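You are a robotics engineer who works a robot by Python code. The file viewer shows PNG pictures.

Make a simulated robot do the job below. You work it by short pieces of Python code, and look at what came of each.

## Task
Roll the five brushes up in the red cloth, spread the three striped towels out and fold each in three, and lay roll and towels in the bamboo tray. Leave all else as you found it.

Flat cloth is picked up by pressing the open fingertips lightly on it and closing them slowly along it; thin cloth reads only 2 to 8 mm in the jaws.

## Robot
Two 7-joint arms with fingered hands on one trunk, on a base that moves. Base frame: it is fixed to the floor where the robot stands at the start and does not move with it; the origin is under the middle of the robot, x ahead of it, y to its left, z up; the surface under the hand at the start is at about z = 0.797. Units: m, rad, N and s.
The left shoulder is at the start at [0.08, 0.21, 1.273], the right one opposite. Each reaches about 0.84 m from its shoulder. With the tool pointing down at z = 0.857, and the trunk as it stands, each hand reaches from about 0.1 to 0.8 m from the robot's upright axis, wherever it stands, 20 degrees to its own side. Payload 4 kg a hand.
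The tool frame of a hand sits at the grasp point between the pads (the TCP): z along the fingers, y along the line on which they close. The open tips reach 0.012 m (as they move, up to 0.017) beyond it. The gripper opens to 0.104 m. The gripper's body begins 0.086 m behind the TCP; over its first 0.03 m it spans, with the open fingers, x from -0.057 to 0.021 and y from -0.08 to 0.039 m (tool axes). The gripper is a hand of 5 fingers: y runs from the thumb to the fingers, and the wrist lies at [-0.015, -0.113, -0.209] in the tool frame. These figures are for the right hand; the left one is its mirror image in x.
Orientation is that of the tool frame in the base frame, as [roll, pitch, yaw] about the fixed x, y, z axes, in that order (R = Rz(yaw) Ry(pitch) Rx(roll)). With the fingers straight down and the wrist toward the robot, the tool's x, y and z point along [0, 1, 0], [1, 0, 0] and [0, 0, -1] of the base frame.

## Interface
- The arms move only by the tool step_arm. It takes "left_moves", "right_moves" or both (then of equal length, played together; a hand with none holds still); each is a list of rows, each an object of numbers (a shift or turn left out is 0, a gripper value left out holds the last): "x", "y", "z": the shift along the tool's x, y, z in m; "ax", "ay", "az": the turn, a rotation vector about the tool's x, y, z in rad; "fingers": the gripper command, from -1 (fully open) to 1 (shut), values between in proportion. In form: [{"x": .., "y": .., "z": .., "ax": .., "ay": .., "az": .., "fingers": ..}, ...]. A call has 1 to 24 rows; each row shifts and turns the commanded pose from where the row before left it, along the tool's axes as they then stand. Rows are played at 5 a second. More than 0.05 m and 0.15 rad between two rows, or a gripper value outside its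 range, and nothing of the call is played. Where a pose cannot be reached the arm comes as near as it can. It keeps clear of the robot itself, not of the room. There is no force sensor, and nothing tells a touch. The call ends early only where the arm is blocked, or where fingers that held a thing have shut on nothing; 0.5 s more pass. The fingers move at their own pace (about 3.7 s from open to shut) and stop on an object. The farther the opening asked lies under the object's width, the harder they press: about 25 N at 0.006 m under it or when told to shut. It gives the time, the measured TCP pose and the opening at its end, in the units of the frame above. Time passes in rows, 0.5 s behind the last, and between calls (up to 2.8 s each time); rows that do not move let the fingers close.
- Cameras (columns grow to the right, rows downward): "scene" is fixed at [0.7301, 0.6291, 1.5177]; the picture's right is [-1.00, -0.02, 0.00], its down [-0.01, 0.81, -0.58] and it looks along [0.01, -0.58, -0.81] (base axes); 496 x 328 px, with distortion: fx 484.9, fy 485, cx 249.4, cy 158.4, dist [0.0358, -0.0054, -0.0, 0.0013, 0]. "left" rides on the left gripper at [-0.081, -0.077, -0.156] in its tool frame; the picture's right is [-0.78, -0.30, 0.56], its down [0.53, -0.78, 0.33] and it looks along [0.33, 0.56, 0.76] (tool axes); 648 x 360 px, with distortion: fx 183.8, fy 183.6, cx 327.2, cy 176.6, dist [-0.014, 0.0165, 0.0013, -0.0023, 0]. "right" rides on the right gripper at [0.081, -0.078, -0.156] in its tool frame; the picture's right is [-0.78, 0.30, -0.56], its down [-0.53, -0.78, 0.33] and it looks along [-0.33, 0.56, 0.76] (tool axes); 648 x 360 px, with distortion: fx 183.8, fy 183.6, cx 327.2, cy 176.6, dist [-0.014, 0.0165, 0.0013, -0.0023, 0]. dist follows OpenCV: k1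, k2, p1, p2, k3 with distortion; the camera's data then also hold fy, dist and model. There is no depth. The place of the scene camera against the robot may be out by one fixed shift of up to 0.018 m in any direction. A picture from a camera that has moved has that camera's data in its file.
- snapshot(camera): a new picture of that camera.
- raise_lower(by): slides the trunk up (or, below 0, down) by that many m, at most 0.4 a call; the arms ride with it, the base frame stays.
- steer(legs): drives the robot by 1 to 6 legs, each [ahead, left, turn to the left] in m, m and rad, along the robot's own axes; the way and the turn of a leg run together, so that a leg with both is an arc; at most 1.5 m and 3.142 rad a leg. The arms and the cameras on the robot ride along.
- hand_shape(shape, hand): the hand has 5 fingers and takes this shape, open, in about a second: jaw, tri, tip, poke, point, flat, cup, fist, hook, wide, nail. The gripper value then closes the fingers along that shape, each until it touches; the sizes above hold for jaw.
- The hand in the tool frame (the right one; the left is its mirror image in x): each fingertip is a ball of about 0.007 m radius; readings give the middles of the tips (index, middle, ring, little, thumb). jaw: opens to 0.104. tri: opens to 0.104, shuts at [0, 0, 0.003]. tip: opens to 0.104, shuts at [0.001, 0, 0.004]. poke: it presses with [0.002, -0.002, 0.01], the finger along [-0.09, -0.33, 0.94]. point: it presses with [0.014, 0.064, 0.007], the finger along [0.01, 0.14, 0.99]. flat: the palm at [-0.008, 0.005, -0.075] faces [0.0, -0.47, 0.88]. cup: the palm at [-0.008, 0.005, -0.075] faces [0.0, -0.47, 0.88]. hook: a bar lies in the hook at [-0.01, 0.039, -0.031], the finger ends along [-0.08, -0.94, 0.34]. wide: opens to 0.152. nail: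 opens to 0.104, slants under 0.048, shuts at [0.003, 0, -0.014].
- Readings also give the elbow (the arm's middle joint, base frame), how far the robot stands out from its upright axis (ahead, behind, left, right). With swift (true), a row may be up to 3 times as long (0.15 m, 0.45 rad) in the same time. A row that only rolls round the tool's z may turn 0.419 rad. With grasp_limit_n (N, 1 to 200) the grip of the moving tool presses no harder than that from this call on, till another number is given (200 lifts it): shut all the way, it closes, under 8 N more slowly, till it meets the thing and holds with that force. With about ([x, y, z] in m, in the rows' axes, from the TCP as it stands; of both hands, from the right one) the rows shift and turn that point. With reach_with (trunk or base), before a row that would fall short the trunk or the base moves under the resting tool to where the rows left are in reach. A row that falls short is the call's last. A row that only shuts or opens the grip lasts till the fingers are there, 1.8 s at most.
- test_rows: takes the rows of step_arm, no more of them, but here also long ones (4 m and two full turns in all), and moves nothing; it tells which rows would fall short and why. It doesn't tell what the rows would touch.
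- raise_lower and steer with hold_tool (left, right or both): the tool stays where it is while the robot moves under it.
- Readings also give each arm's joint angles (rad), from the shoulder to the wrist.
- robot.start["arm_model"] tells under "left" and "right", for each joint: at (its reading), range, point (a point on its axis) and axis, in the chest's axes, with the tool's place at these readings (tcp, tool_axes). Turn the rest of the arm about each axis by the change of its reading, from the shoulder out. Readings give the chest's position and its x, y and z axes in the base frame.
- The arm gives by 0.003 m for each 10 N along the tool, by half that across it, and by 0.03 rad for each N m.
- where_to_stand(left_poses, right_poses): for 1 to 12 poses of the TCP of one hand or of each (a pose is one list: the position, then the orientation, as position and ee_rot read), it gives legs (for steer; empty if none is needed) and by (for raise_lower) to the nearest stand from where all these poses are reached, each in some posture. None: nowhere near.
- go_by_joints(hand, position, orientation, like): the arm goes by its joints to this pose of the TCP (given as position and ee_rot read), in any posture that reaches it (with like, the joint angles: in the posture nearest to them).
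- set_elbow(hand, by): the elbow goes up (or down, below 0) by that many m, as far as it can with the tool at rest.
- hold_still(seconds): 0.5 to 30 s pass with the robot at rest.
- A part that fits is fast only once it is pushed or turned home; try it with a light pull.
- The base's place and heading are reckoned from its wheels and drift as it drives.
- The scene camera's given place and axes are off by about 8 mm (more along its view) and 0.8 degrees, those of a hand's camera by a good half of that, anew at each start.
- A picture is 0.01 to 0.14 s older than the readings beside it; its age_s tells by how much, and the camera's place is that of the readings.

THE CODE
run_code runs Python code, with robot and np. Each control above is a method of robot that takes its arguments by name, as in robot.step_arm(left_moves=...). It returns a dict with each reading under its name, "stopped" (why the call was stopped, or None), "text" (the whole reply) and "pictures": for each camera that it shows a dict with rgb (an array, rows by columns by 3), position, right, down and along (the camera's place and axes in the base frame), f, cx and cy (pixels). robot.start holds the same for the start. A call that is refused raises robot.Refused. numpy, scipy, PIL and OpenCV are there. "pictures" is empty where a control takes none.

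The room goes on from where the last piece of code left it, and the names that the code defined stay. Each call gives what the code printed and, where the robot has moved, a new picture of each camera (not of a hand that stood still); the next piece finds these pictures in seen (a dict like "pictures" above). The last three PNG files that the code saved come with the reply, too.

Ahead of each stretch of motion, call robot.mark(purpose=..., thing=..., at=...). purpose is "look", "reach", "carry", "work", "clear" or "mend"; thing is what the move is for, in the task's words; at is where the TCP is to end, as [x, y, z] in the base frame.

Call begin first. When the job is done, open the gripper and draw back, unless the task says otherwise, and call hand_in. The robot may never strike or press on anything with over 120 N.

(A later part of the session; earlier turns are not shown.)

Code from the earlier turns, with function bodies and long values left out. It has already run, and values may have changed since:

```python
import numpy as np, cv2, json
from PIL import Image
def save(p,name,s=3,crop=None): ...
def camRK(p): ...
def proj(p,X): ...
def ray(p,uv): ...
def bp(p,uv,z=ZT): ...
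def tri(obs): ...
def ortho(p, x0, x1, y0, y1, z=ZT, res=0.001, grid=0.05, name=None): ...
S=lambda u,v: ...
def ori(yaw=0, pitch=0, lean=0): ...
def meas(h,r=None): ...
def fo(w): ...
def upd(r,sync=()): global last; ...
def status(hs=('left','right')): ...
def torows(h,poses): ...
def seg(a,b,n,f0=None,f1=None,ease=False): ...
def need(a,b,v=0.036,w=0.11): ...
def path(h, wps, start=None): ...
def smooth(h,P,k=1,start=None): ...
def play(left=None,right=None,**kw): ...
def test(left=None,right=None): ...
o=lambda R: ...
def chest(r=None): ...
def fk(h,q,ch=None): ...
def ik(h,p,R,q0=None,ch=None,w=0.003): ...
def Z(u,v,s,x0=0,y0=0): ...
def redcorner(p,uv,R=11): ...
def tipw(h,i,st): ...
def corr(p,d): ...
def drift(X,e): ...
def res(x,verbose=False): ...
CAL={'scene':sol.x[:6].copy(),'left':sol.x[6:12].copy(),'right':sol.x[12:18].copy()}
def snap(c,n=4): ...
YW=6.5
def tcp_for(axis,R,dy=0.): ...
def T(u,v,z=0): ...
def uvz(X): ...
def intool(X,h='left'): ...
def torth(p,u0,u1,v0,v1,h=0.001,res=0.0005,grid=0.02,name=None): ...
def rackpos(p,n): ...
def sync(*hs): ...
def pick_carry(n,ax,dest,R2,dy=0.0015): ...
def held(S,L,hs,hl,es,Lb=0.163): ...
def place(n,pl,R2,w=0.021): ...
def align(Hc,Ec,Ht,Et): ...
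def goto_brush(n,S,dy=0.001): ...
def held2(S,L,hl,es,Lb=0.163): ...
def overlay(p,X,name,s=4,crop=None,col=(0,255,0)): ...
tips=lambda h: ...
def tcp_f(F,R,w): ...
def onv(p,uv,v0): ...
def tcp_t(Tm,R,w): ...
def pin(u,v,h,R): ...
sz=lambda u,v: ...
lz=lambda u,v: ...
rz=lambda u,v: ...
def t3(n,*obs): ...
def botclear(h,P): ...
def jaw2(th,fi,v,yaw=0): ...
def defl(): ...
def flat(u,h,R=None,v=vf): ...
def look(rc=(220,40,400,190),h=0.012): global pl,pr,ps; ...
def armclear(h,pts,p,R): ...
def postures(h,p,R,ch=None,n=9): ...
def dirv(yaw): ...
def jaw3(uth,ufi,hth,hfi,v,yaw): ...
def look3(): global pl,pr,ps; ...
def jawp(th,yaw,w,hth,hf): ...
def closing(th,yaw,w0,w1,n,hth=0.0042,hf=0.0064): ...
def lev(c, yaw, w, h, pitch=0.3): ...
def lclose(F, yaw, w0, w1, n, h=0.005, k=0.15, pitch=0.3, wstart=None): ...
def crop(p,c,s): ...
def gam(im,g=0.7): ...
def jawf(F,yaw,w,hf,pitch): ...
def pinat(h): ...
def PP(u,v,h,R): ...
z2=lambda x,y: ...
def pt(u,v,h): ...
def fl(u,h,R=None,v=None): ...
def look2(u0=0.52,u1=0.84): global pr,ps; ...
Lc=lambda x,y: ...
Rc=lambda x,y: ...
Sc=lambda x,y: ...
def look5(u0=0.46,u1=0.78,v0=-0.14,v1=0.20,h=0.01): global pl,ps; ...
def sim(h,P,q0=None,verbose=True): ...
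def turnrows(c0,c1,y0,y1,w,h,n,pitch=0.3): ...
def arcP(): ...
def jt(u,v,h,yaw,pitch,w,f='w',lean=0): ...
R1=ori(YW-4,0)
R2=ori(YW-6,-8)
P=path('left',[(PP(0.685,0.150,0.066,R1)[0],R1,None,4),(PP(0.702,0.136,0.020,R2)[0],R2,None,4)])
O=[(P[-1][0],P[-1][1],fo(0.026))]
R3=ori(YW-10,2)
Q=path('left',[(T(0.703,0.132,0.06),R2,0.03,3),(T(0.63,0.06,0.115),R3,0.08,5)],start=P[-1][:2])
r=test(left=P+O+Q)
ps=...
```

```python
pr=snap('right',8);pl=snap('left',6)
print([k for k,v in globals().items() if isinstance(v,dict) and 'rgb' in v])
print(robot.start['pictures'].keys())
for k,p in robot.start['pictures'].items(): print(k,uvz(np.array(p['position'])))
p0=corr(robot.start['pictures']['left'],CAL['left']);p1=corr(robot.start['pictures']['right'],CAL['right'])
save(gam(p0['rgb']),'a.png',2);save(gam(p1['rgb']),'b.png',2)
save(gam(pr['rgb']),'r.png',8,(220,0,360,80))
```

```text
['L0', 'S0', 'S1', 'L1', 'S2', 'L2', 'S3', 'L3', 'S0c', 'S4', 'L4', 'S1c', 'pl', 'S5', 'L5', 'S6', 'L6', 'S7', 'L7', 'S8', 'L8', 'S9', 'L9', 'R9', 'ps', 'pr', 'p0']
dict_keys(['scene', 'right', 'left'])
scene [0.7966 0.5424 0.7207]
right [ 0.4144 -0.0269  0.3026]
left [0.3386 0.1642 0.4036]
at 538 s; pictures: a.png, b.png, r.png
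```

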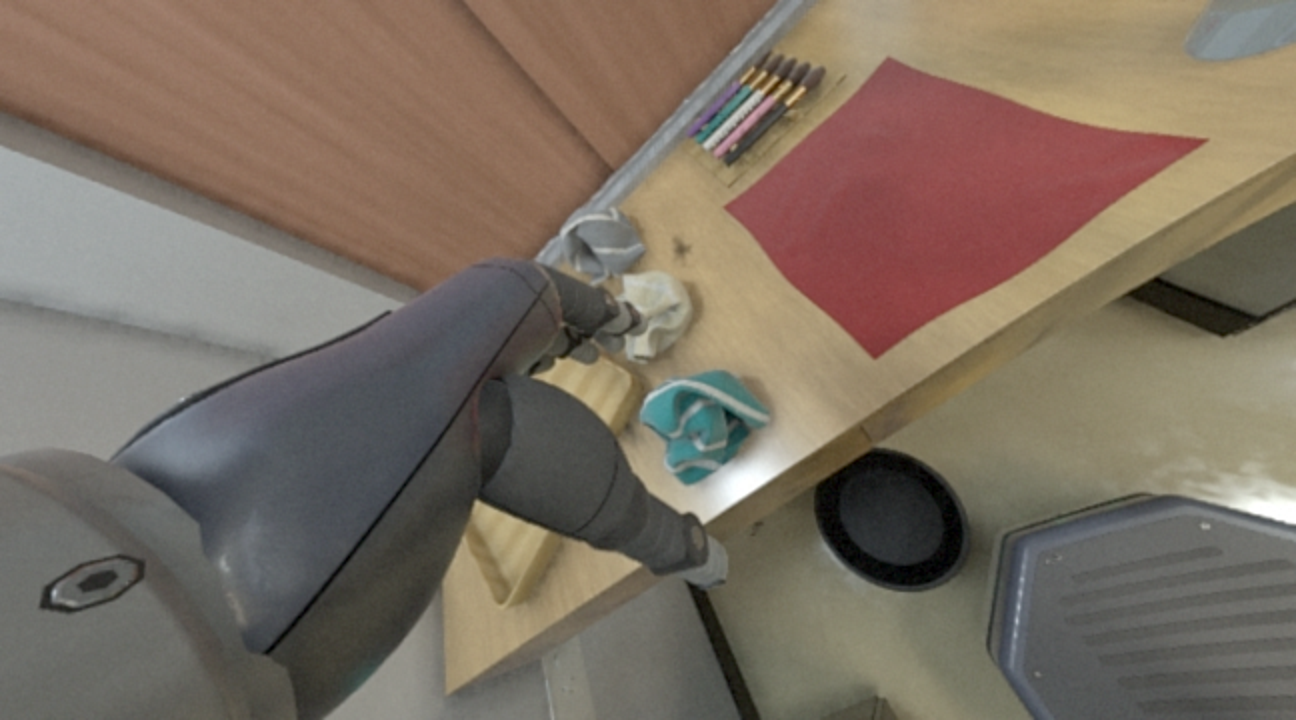

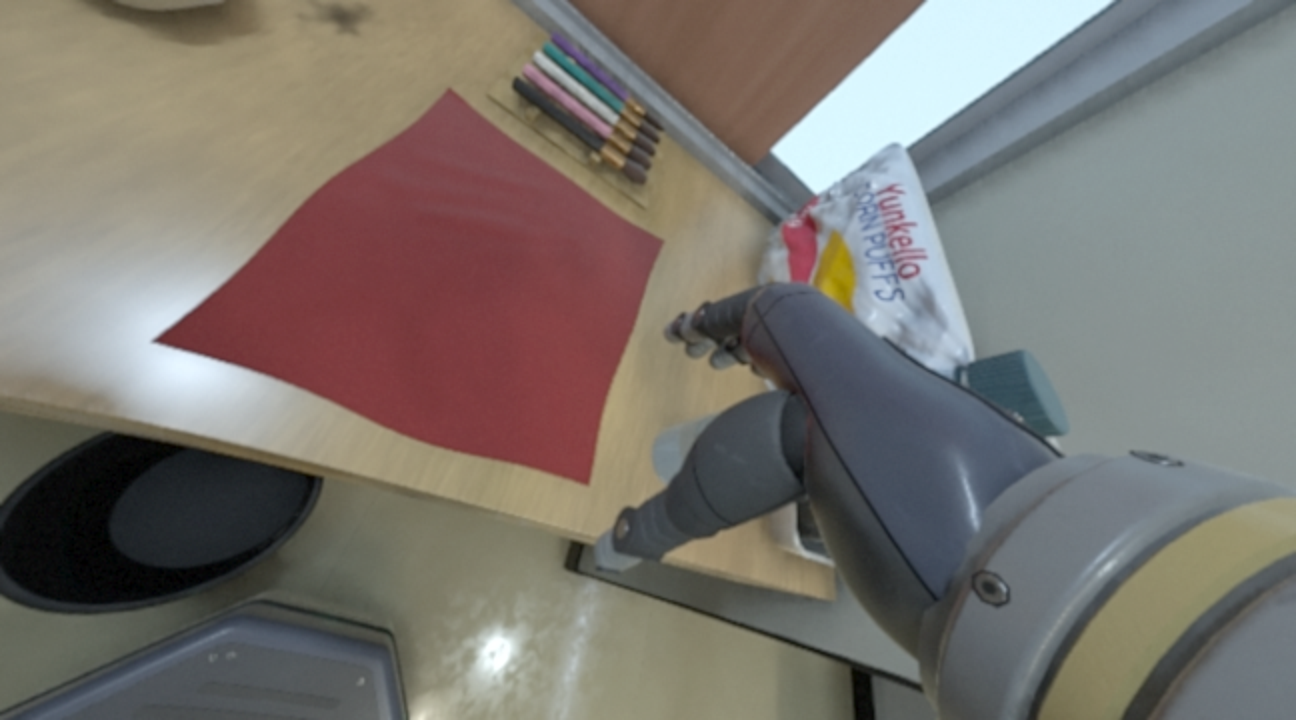

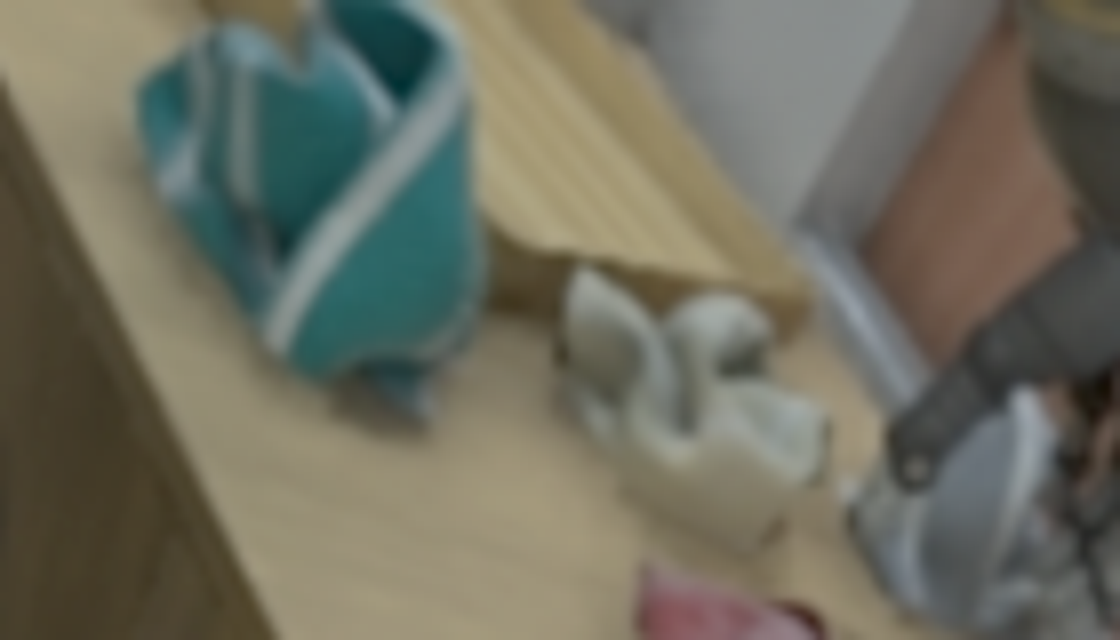

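```python
ims=[torth(p,0.40,1.0,0.2,0.9,0.035,0.001,0.05) for p in (p0,pr,pl,ps)]
Image.fromarray(np.vstack([np.hstack(ims[:2]),np.hstack(ims[2:])])).save('o.png')
save(gam(p0['rgb']),'a.png',8,(220,160,340,320));save(gam(ps['rgb']),'s.png',10,(300,290,400,328))
```

```text
at 538 s; pictures: o.png, a.png, s.png
```

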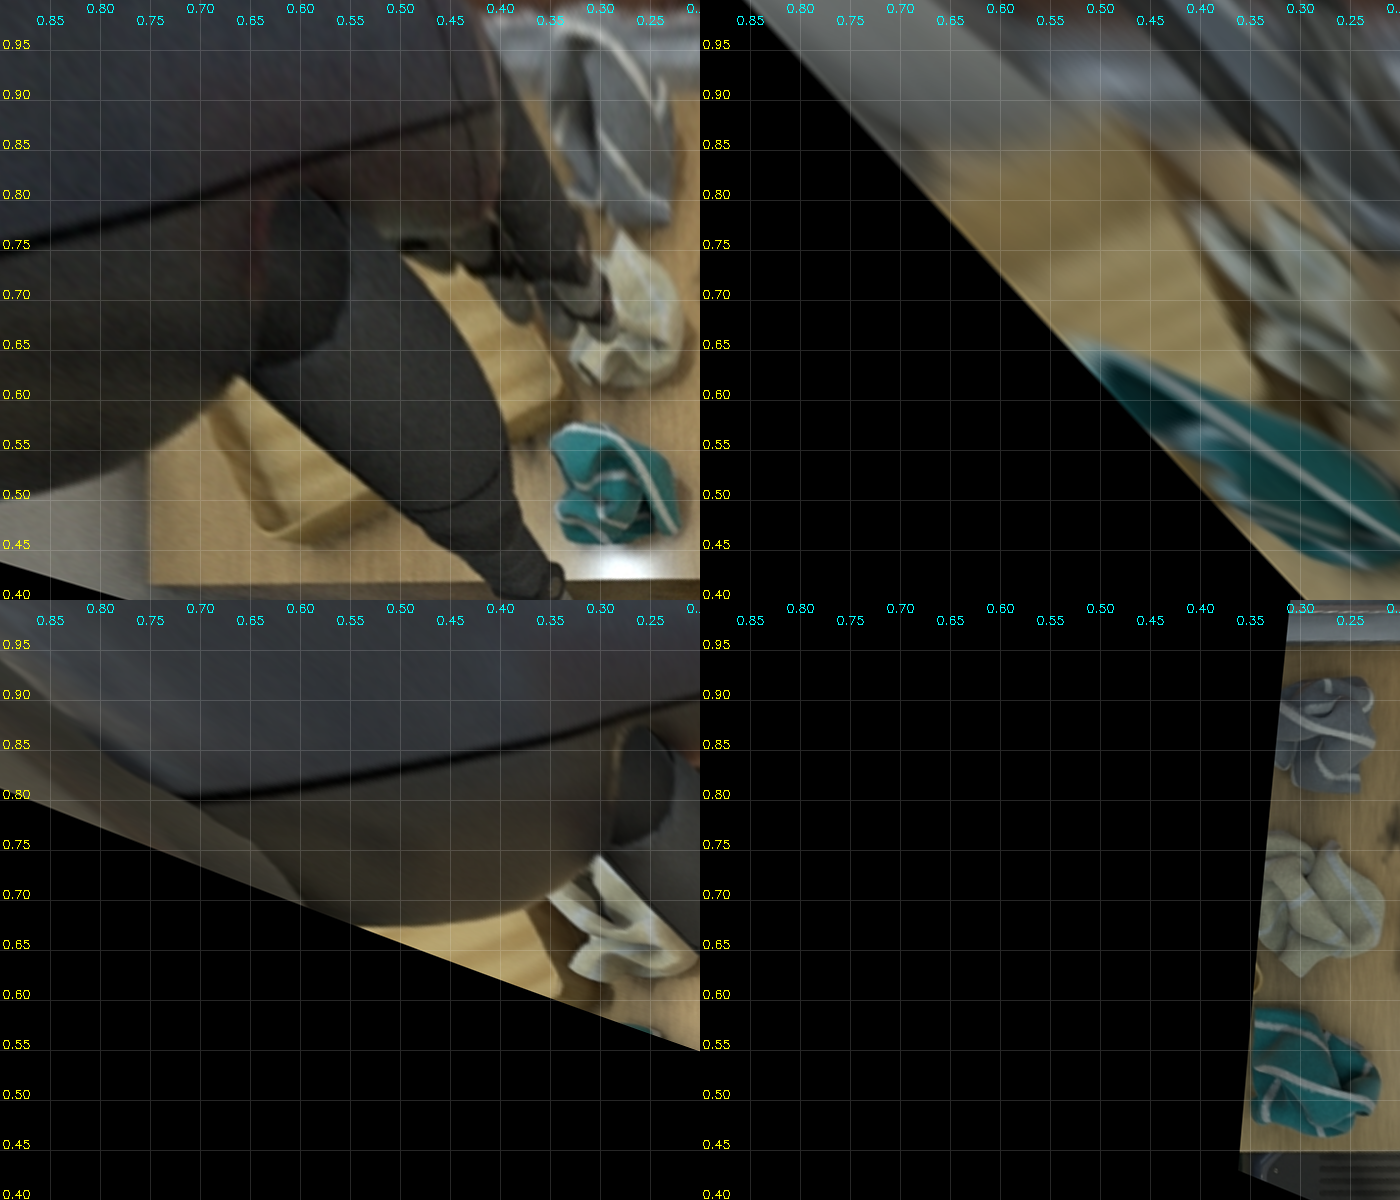

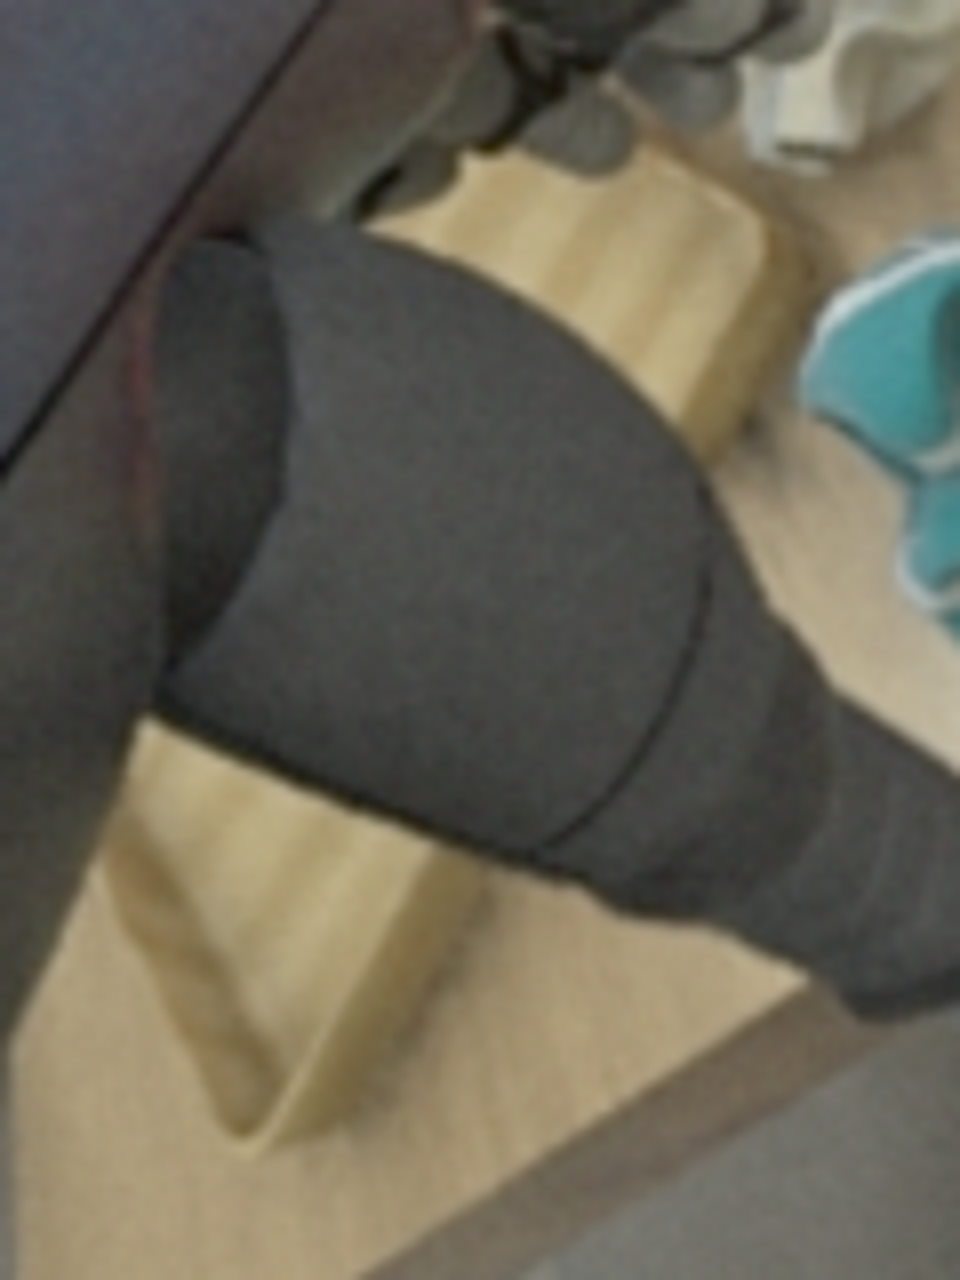

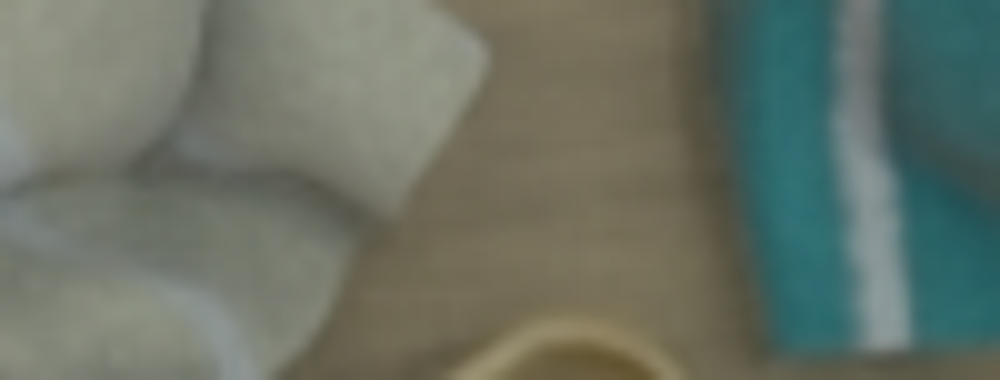

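```python
c=(0.600,0.056);yw=-18
a=lev(c,yw,0.096,0.055);b=lev(c,yw,0.096,0.0075)
P=path('left',[(a[0],a[1],0.096,4),(b[0],b[1],0.096,5)])
C=[lev(c,yw,w,0.0072) for w in np.linspace(0.096,0.034,12)[1:]]
r=test(left=P+C)
if r['text'].startswith('every'):
    robot.mark(purpose='reach',thing='brush roll',at=b[0].tolist());play(left=P+C,grasp_limit_n=16);status(['left'])
    ps=snap('scene',4);pl=snap('left',3);pr=snap('right',6)
    save(gam(pl['rgb']),'l.png',4,(200,100,560,360));save(gam(ps['rgb']),'s.png',7,(230,80,390,245));save(gam(pr['rgb']),'r.png',10,(260,35,390,165))
```

```text
every row is in reach
left fingertips at the last pose, as now bent (base frame): [[0.637, 0.109, 0.806], [0.64, 0.126, 0.806], [0.645, 0.143, 0.809], [0.648, 0.157, 0.825], [0.545, 0.134, 0.806]]
left p [0.5923 0.1248 0.811 ] err mm [2.5 1.2 3. ] rot [-0.3  0.1  0. ] open 0.0279 elbow [0.217, 0.259, 0.913] q [0.419, 0.586, -0.81, 1.473, 0.354, -1.22, 0.122]
t 544.8 stopped None chest [0.0378, -0.0506, 1.1705]
at 546 s; pictures: scene, left, l.png, s.png, r.png
```

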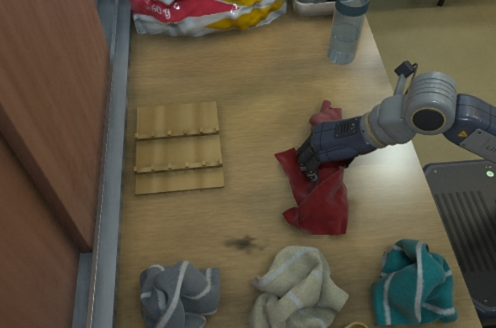

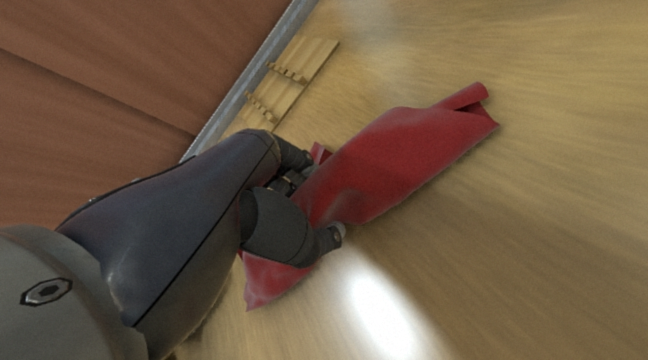

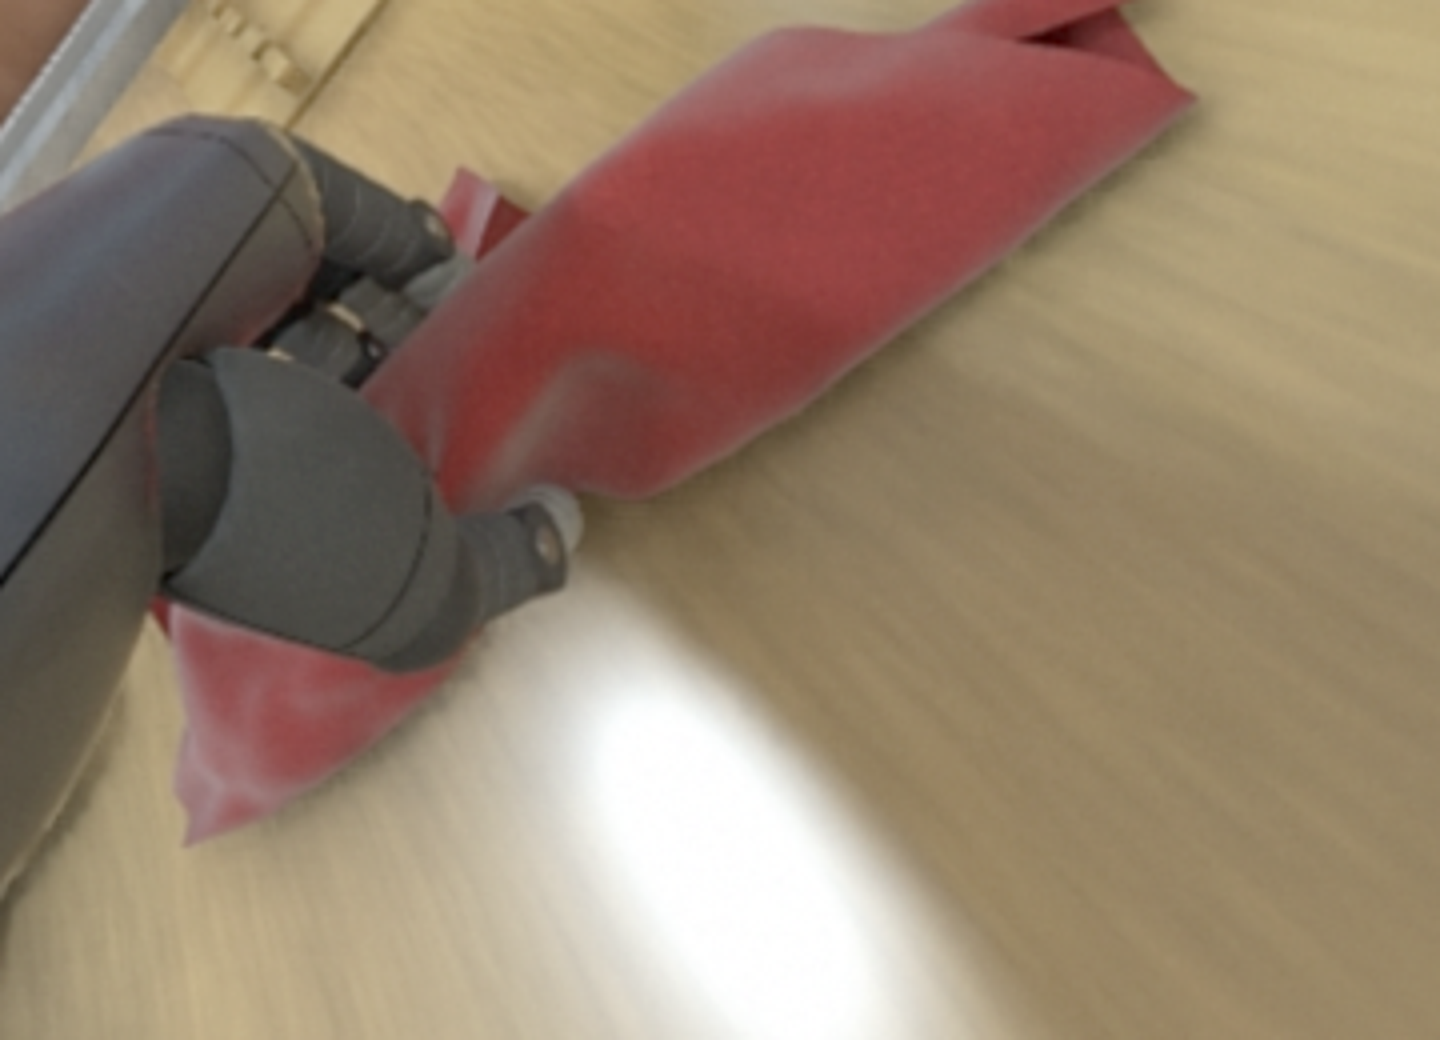

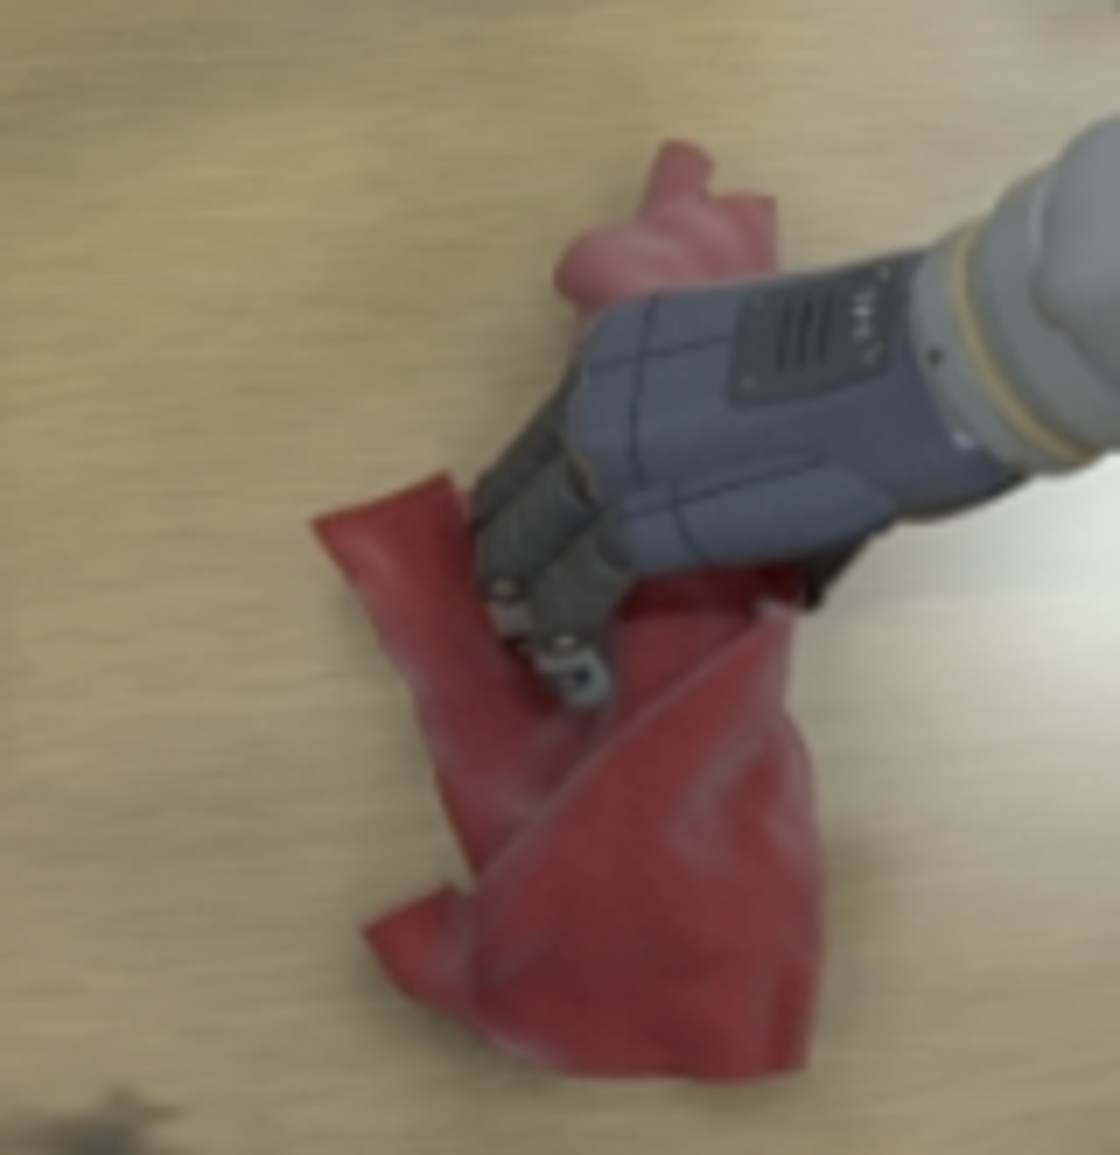

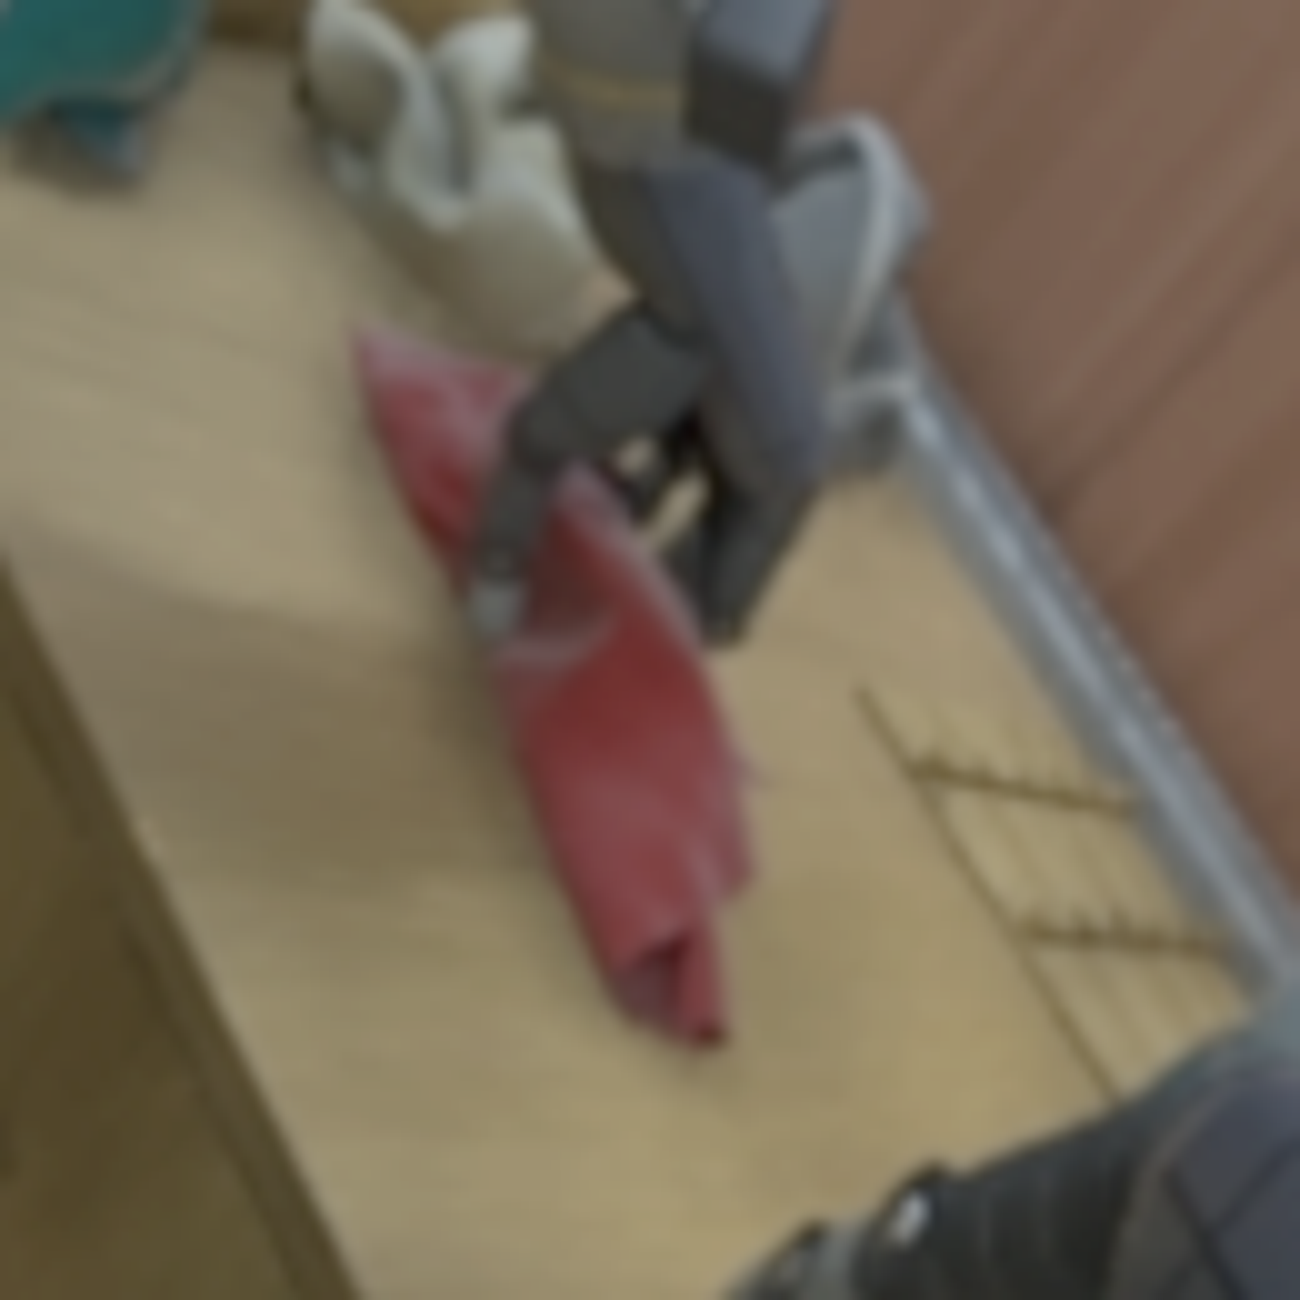

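```python
C=[lev(c,yw,0.018,0.0075)]*3
a=lev(c,yw,0.018,0.04);a2=lev((0.600,0.06),yw+4,0.018,0.085)
robot.mark(purpose='carry',thing='brush roll',at=a2[0].tolist())
play(left=C+path('left',[(a[0],a[1],None,5),(a2[0],a2[1],None,5)],start=C[-1][:2]),grasp_limit_n=12);status(['left'])
ps=snap('scene',4);pl=snap('left',3);pr=snap('right',6)
save(gam(pl['rgb']),'l.png',4,(200,80,560,360));save(gam(ps['rgb']),'s.png',7,(250,60,410,235));save(gam(pr['rgb']),'r.png',10,(270,25,400,155))
```

```text
left p [0.592  0.1289 0.8868] err mm [2.7 1.4 1. ] rot [-0.2  0.1  0.1] open 0.018 elbow [0.249, 0.271, 0.936] q [0.389, 0.724, -0.77, 1.581, 0.382, -1.44, 0.246]
t 548.7 stopped None chest [0.0385, -0.0504, 1.1704]
at 550 s; pictures: scene, left, l.png, s.png, r.png
```

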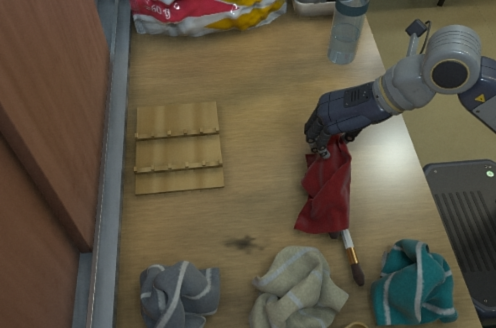

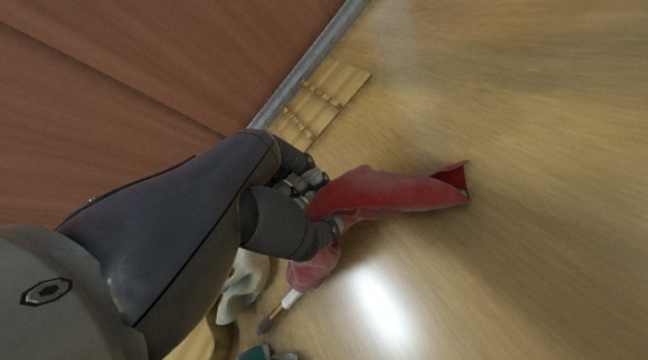

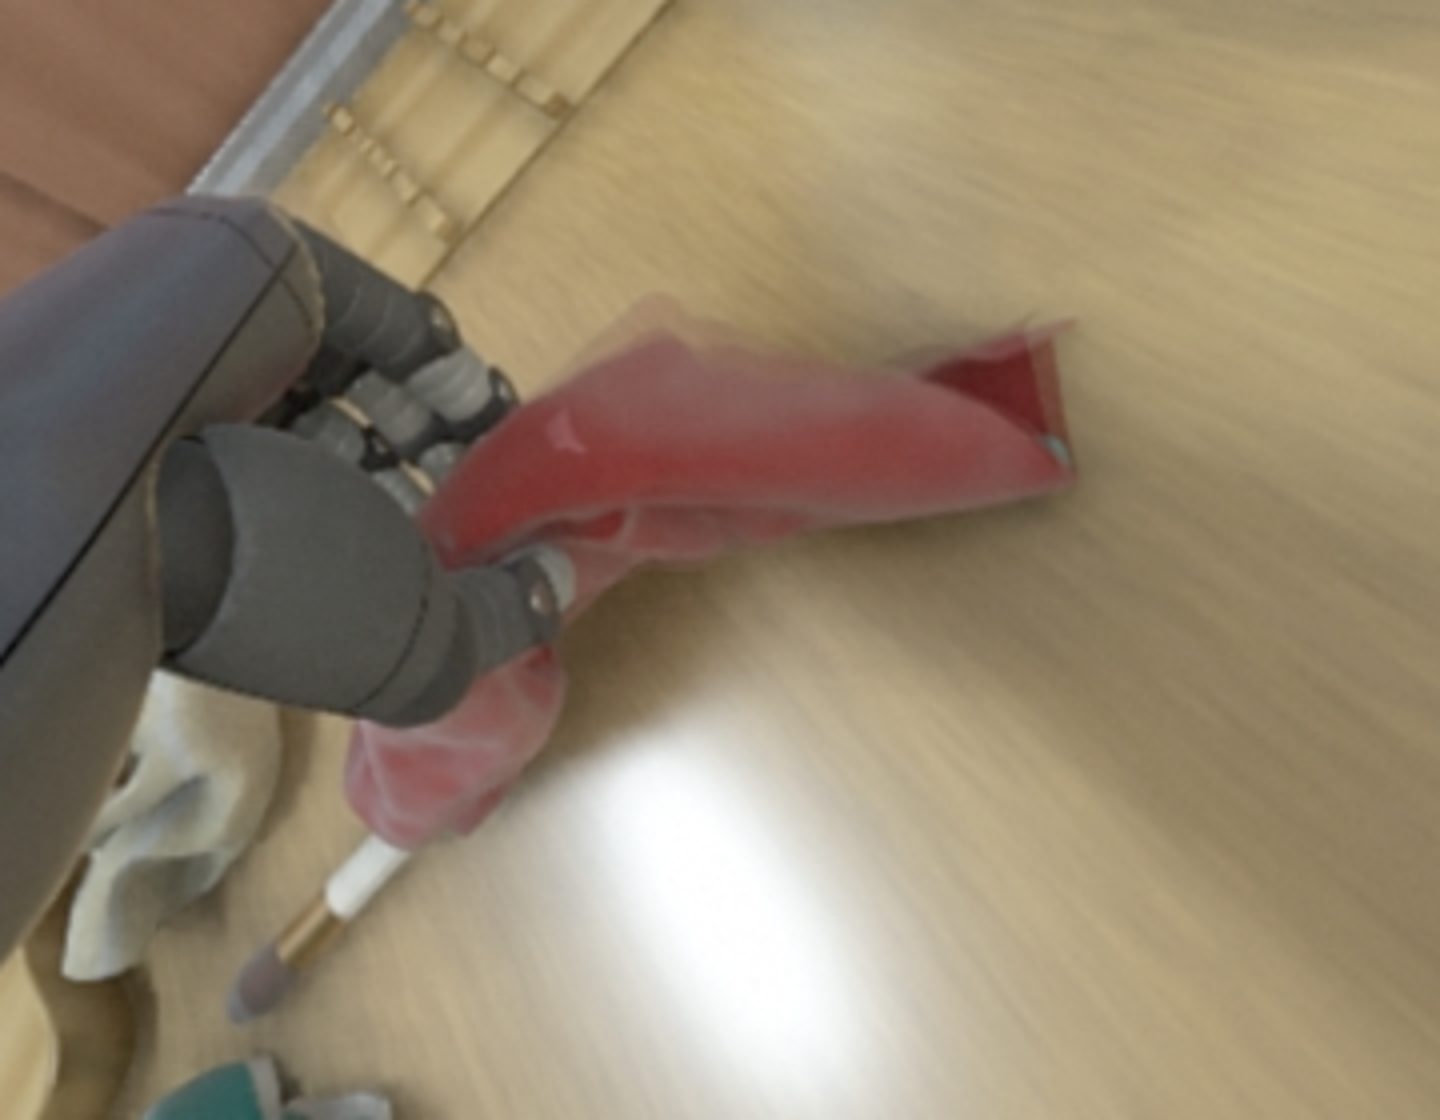

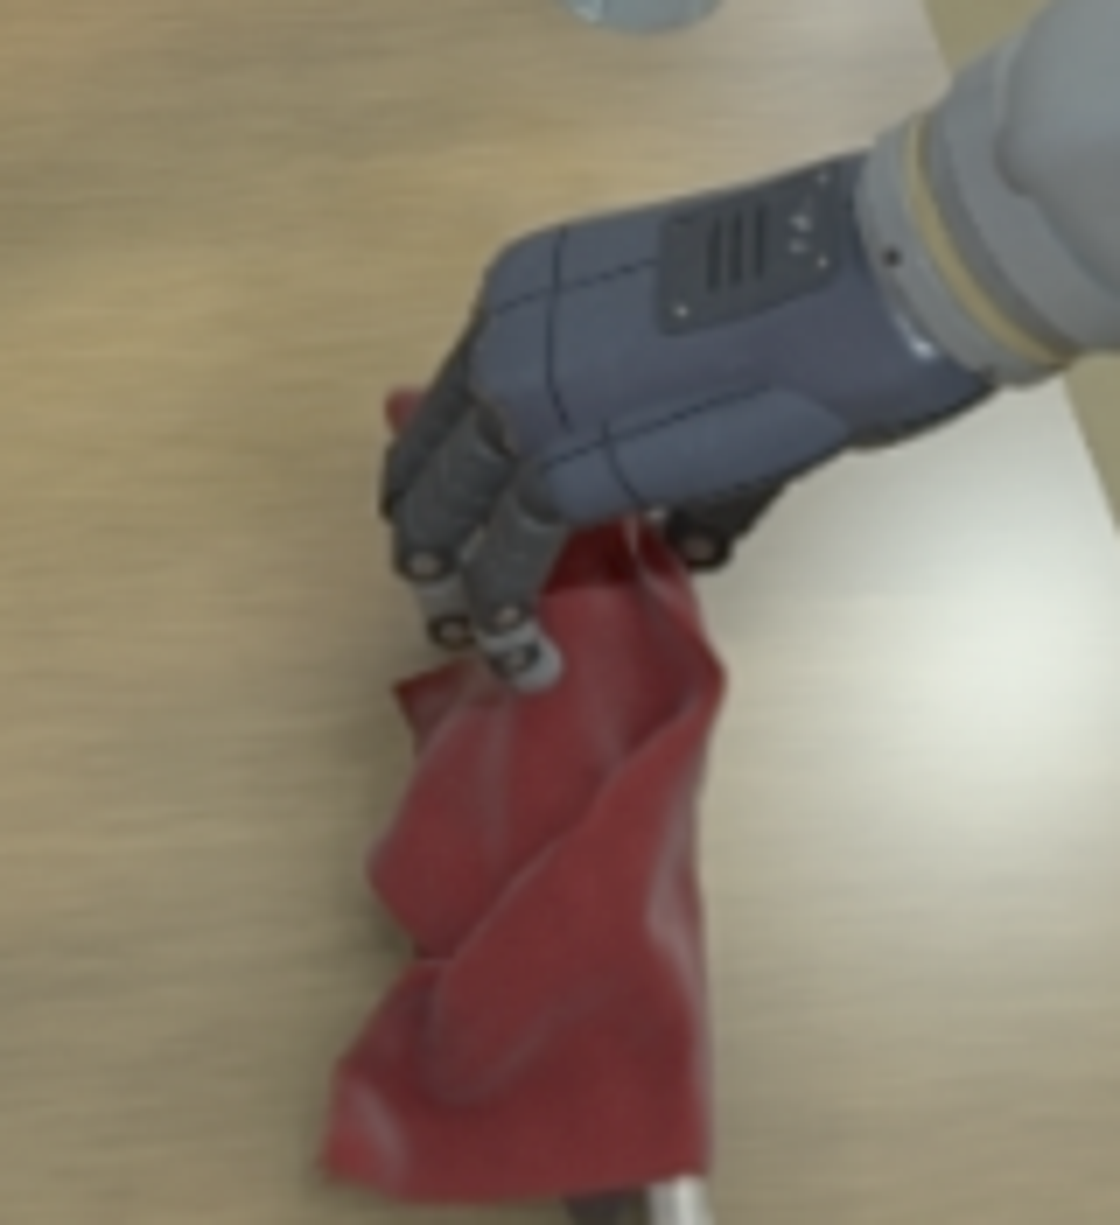

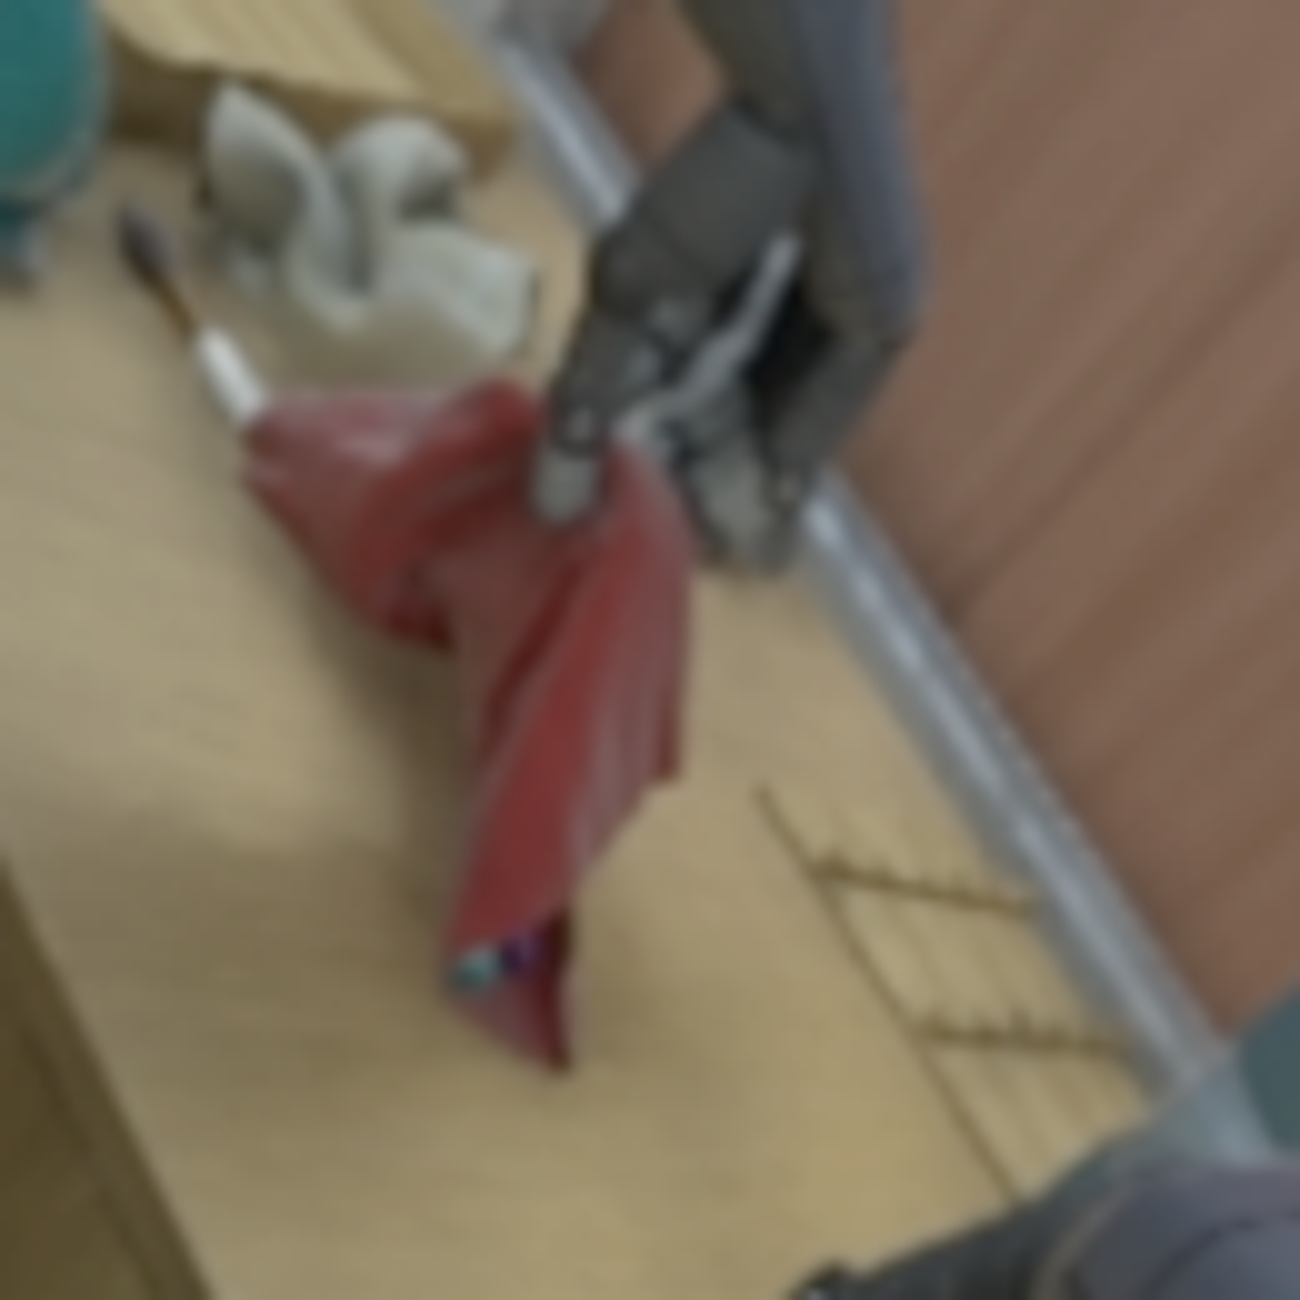

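```python
ps=snap('scene',4);pl=snap('left',3);pr=snap('right',6);status(['left']);print([uvz(t).round(4) for t in tips('left')])
save(gam(pl['rgb']),'l.png',4,(200,80,560,360));save(gam(ps['rgb']),'s.png',6,(250,90,420,300));save(gam(pr['rgb']),'r.png',10,(270,25,400,155))
```

```text
left p [0.592  0.1289 0.8868] err mm [2.7 1.4 1. ] rot [-0.2  0.1  0.1] open 0.018 elbow [0.249, 0.271, 0.936] q [0.389, 0.724, -0.77, 1.581, 0.382, -1.44, 0.246]
t 548.7 stopped None chest [0.0385, -0.0504, 1.1704]
[array([0.6172, 0.0515, 0.0864]), array([0.6208, 0.068 , 0.088 ]), array([0.6268, 0.0828, 0.0896]), array([0.6245, 0.0993, 0.1015]), array([0.5893, 0.0648, 0.0861])]
at 550 s; pictures: l.png, s.png, r.png
```

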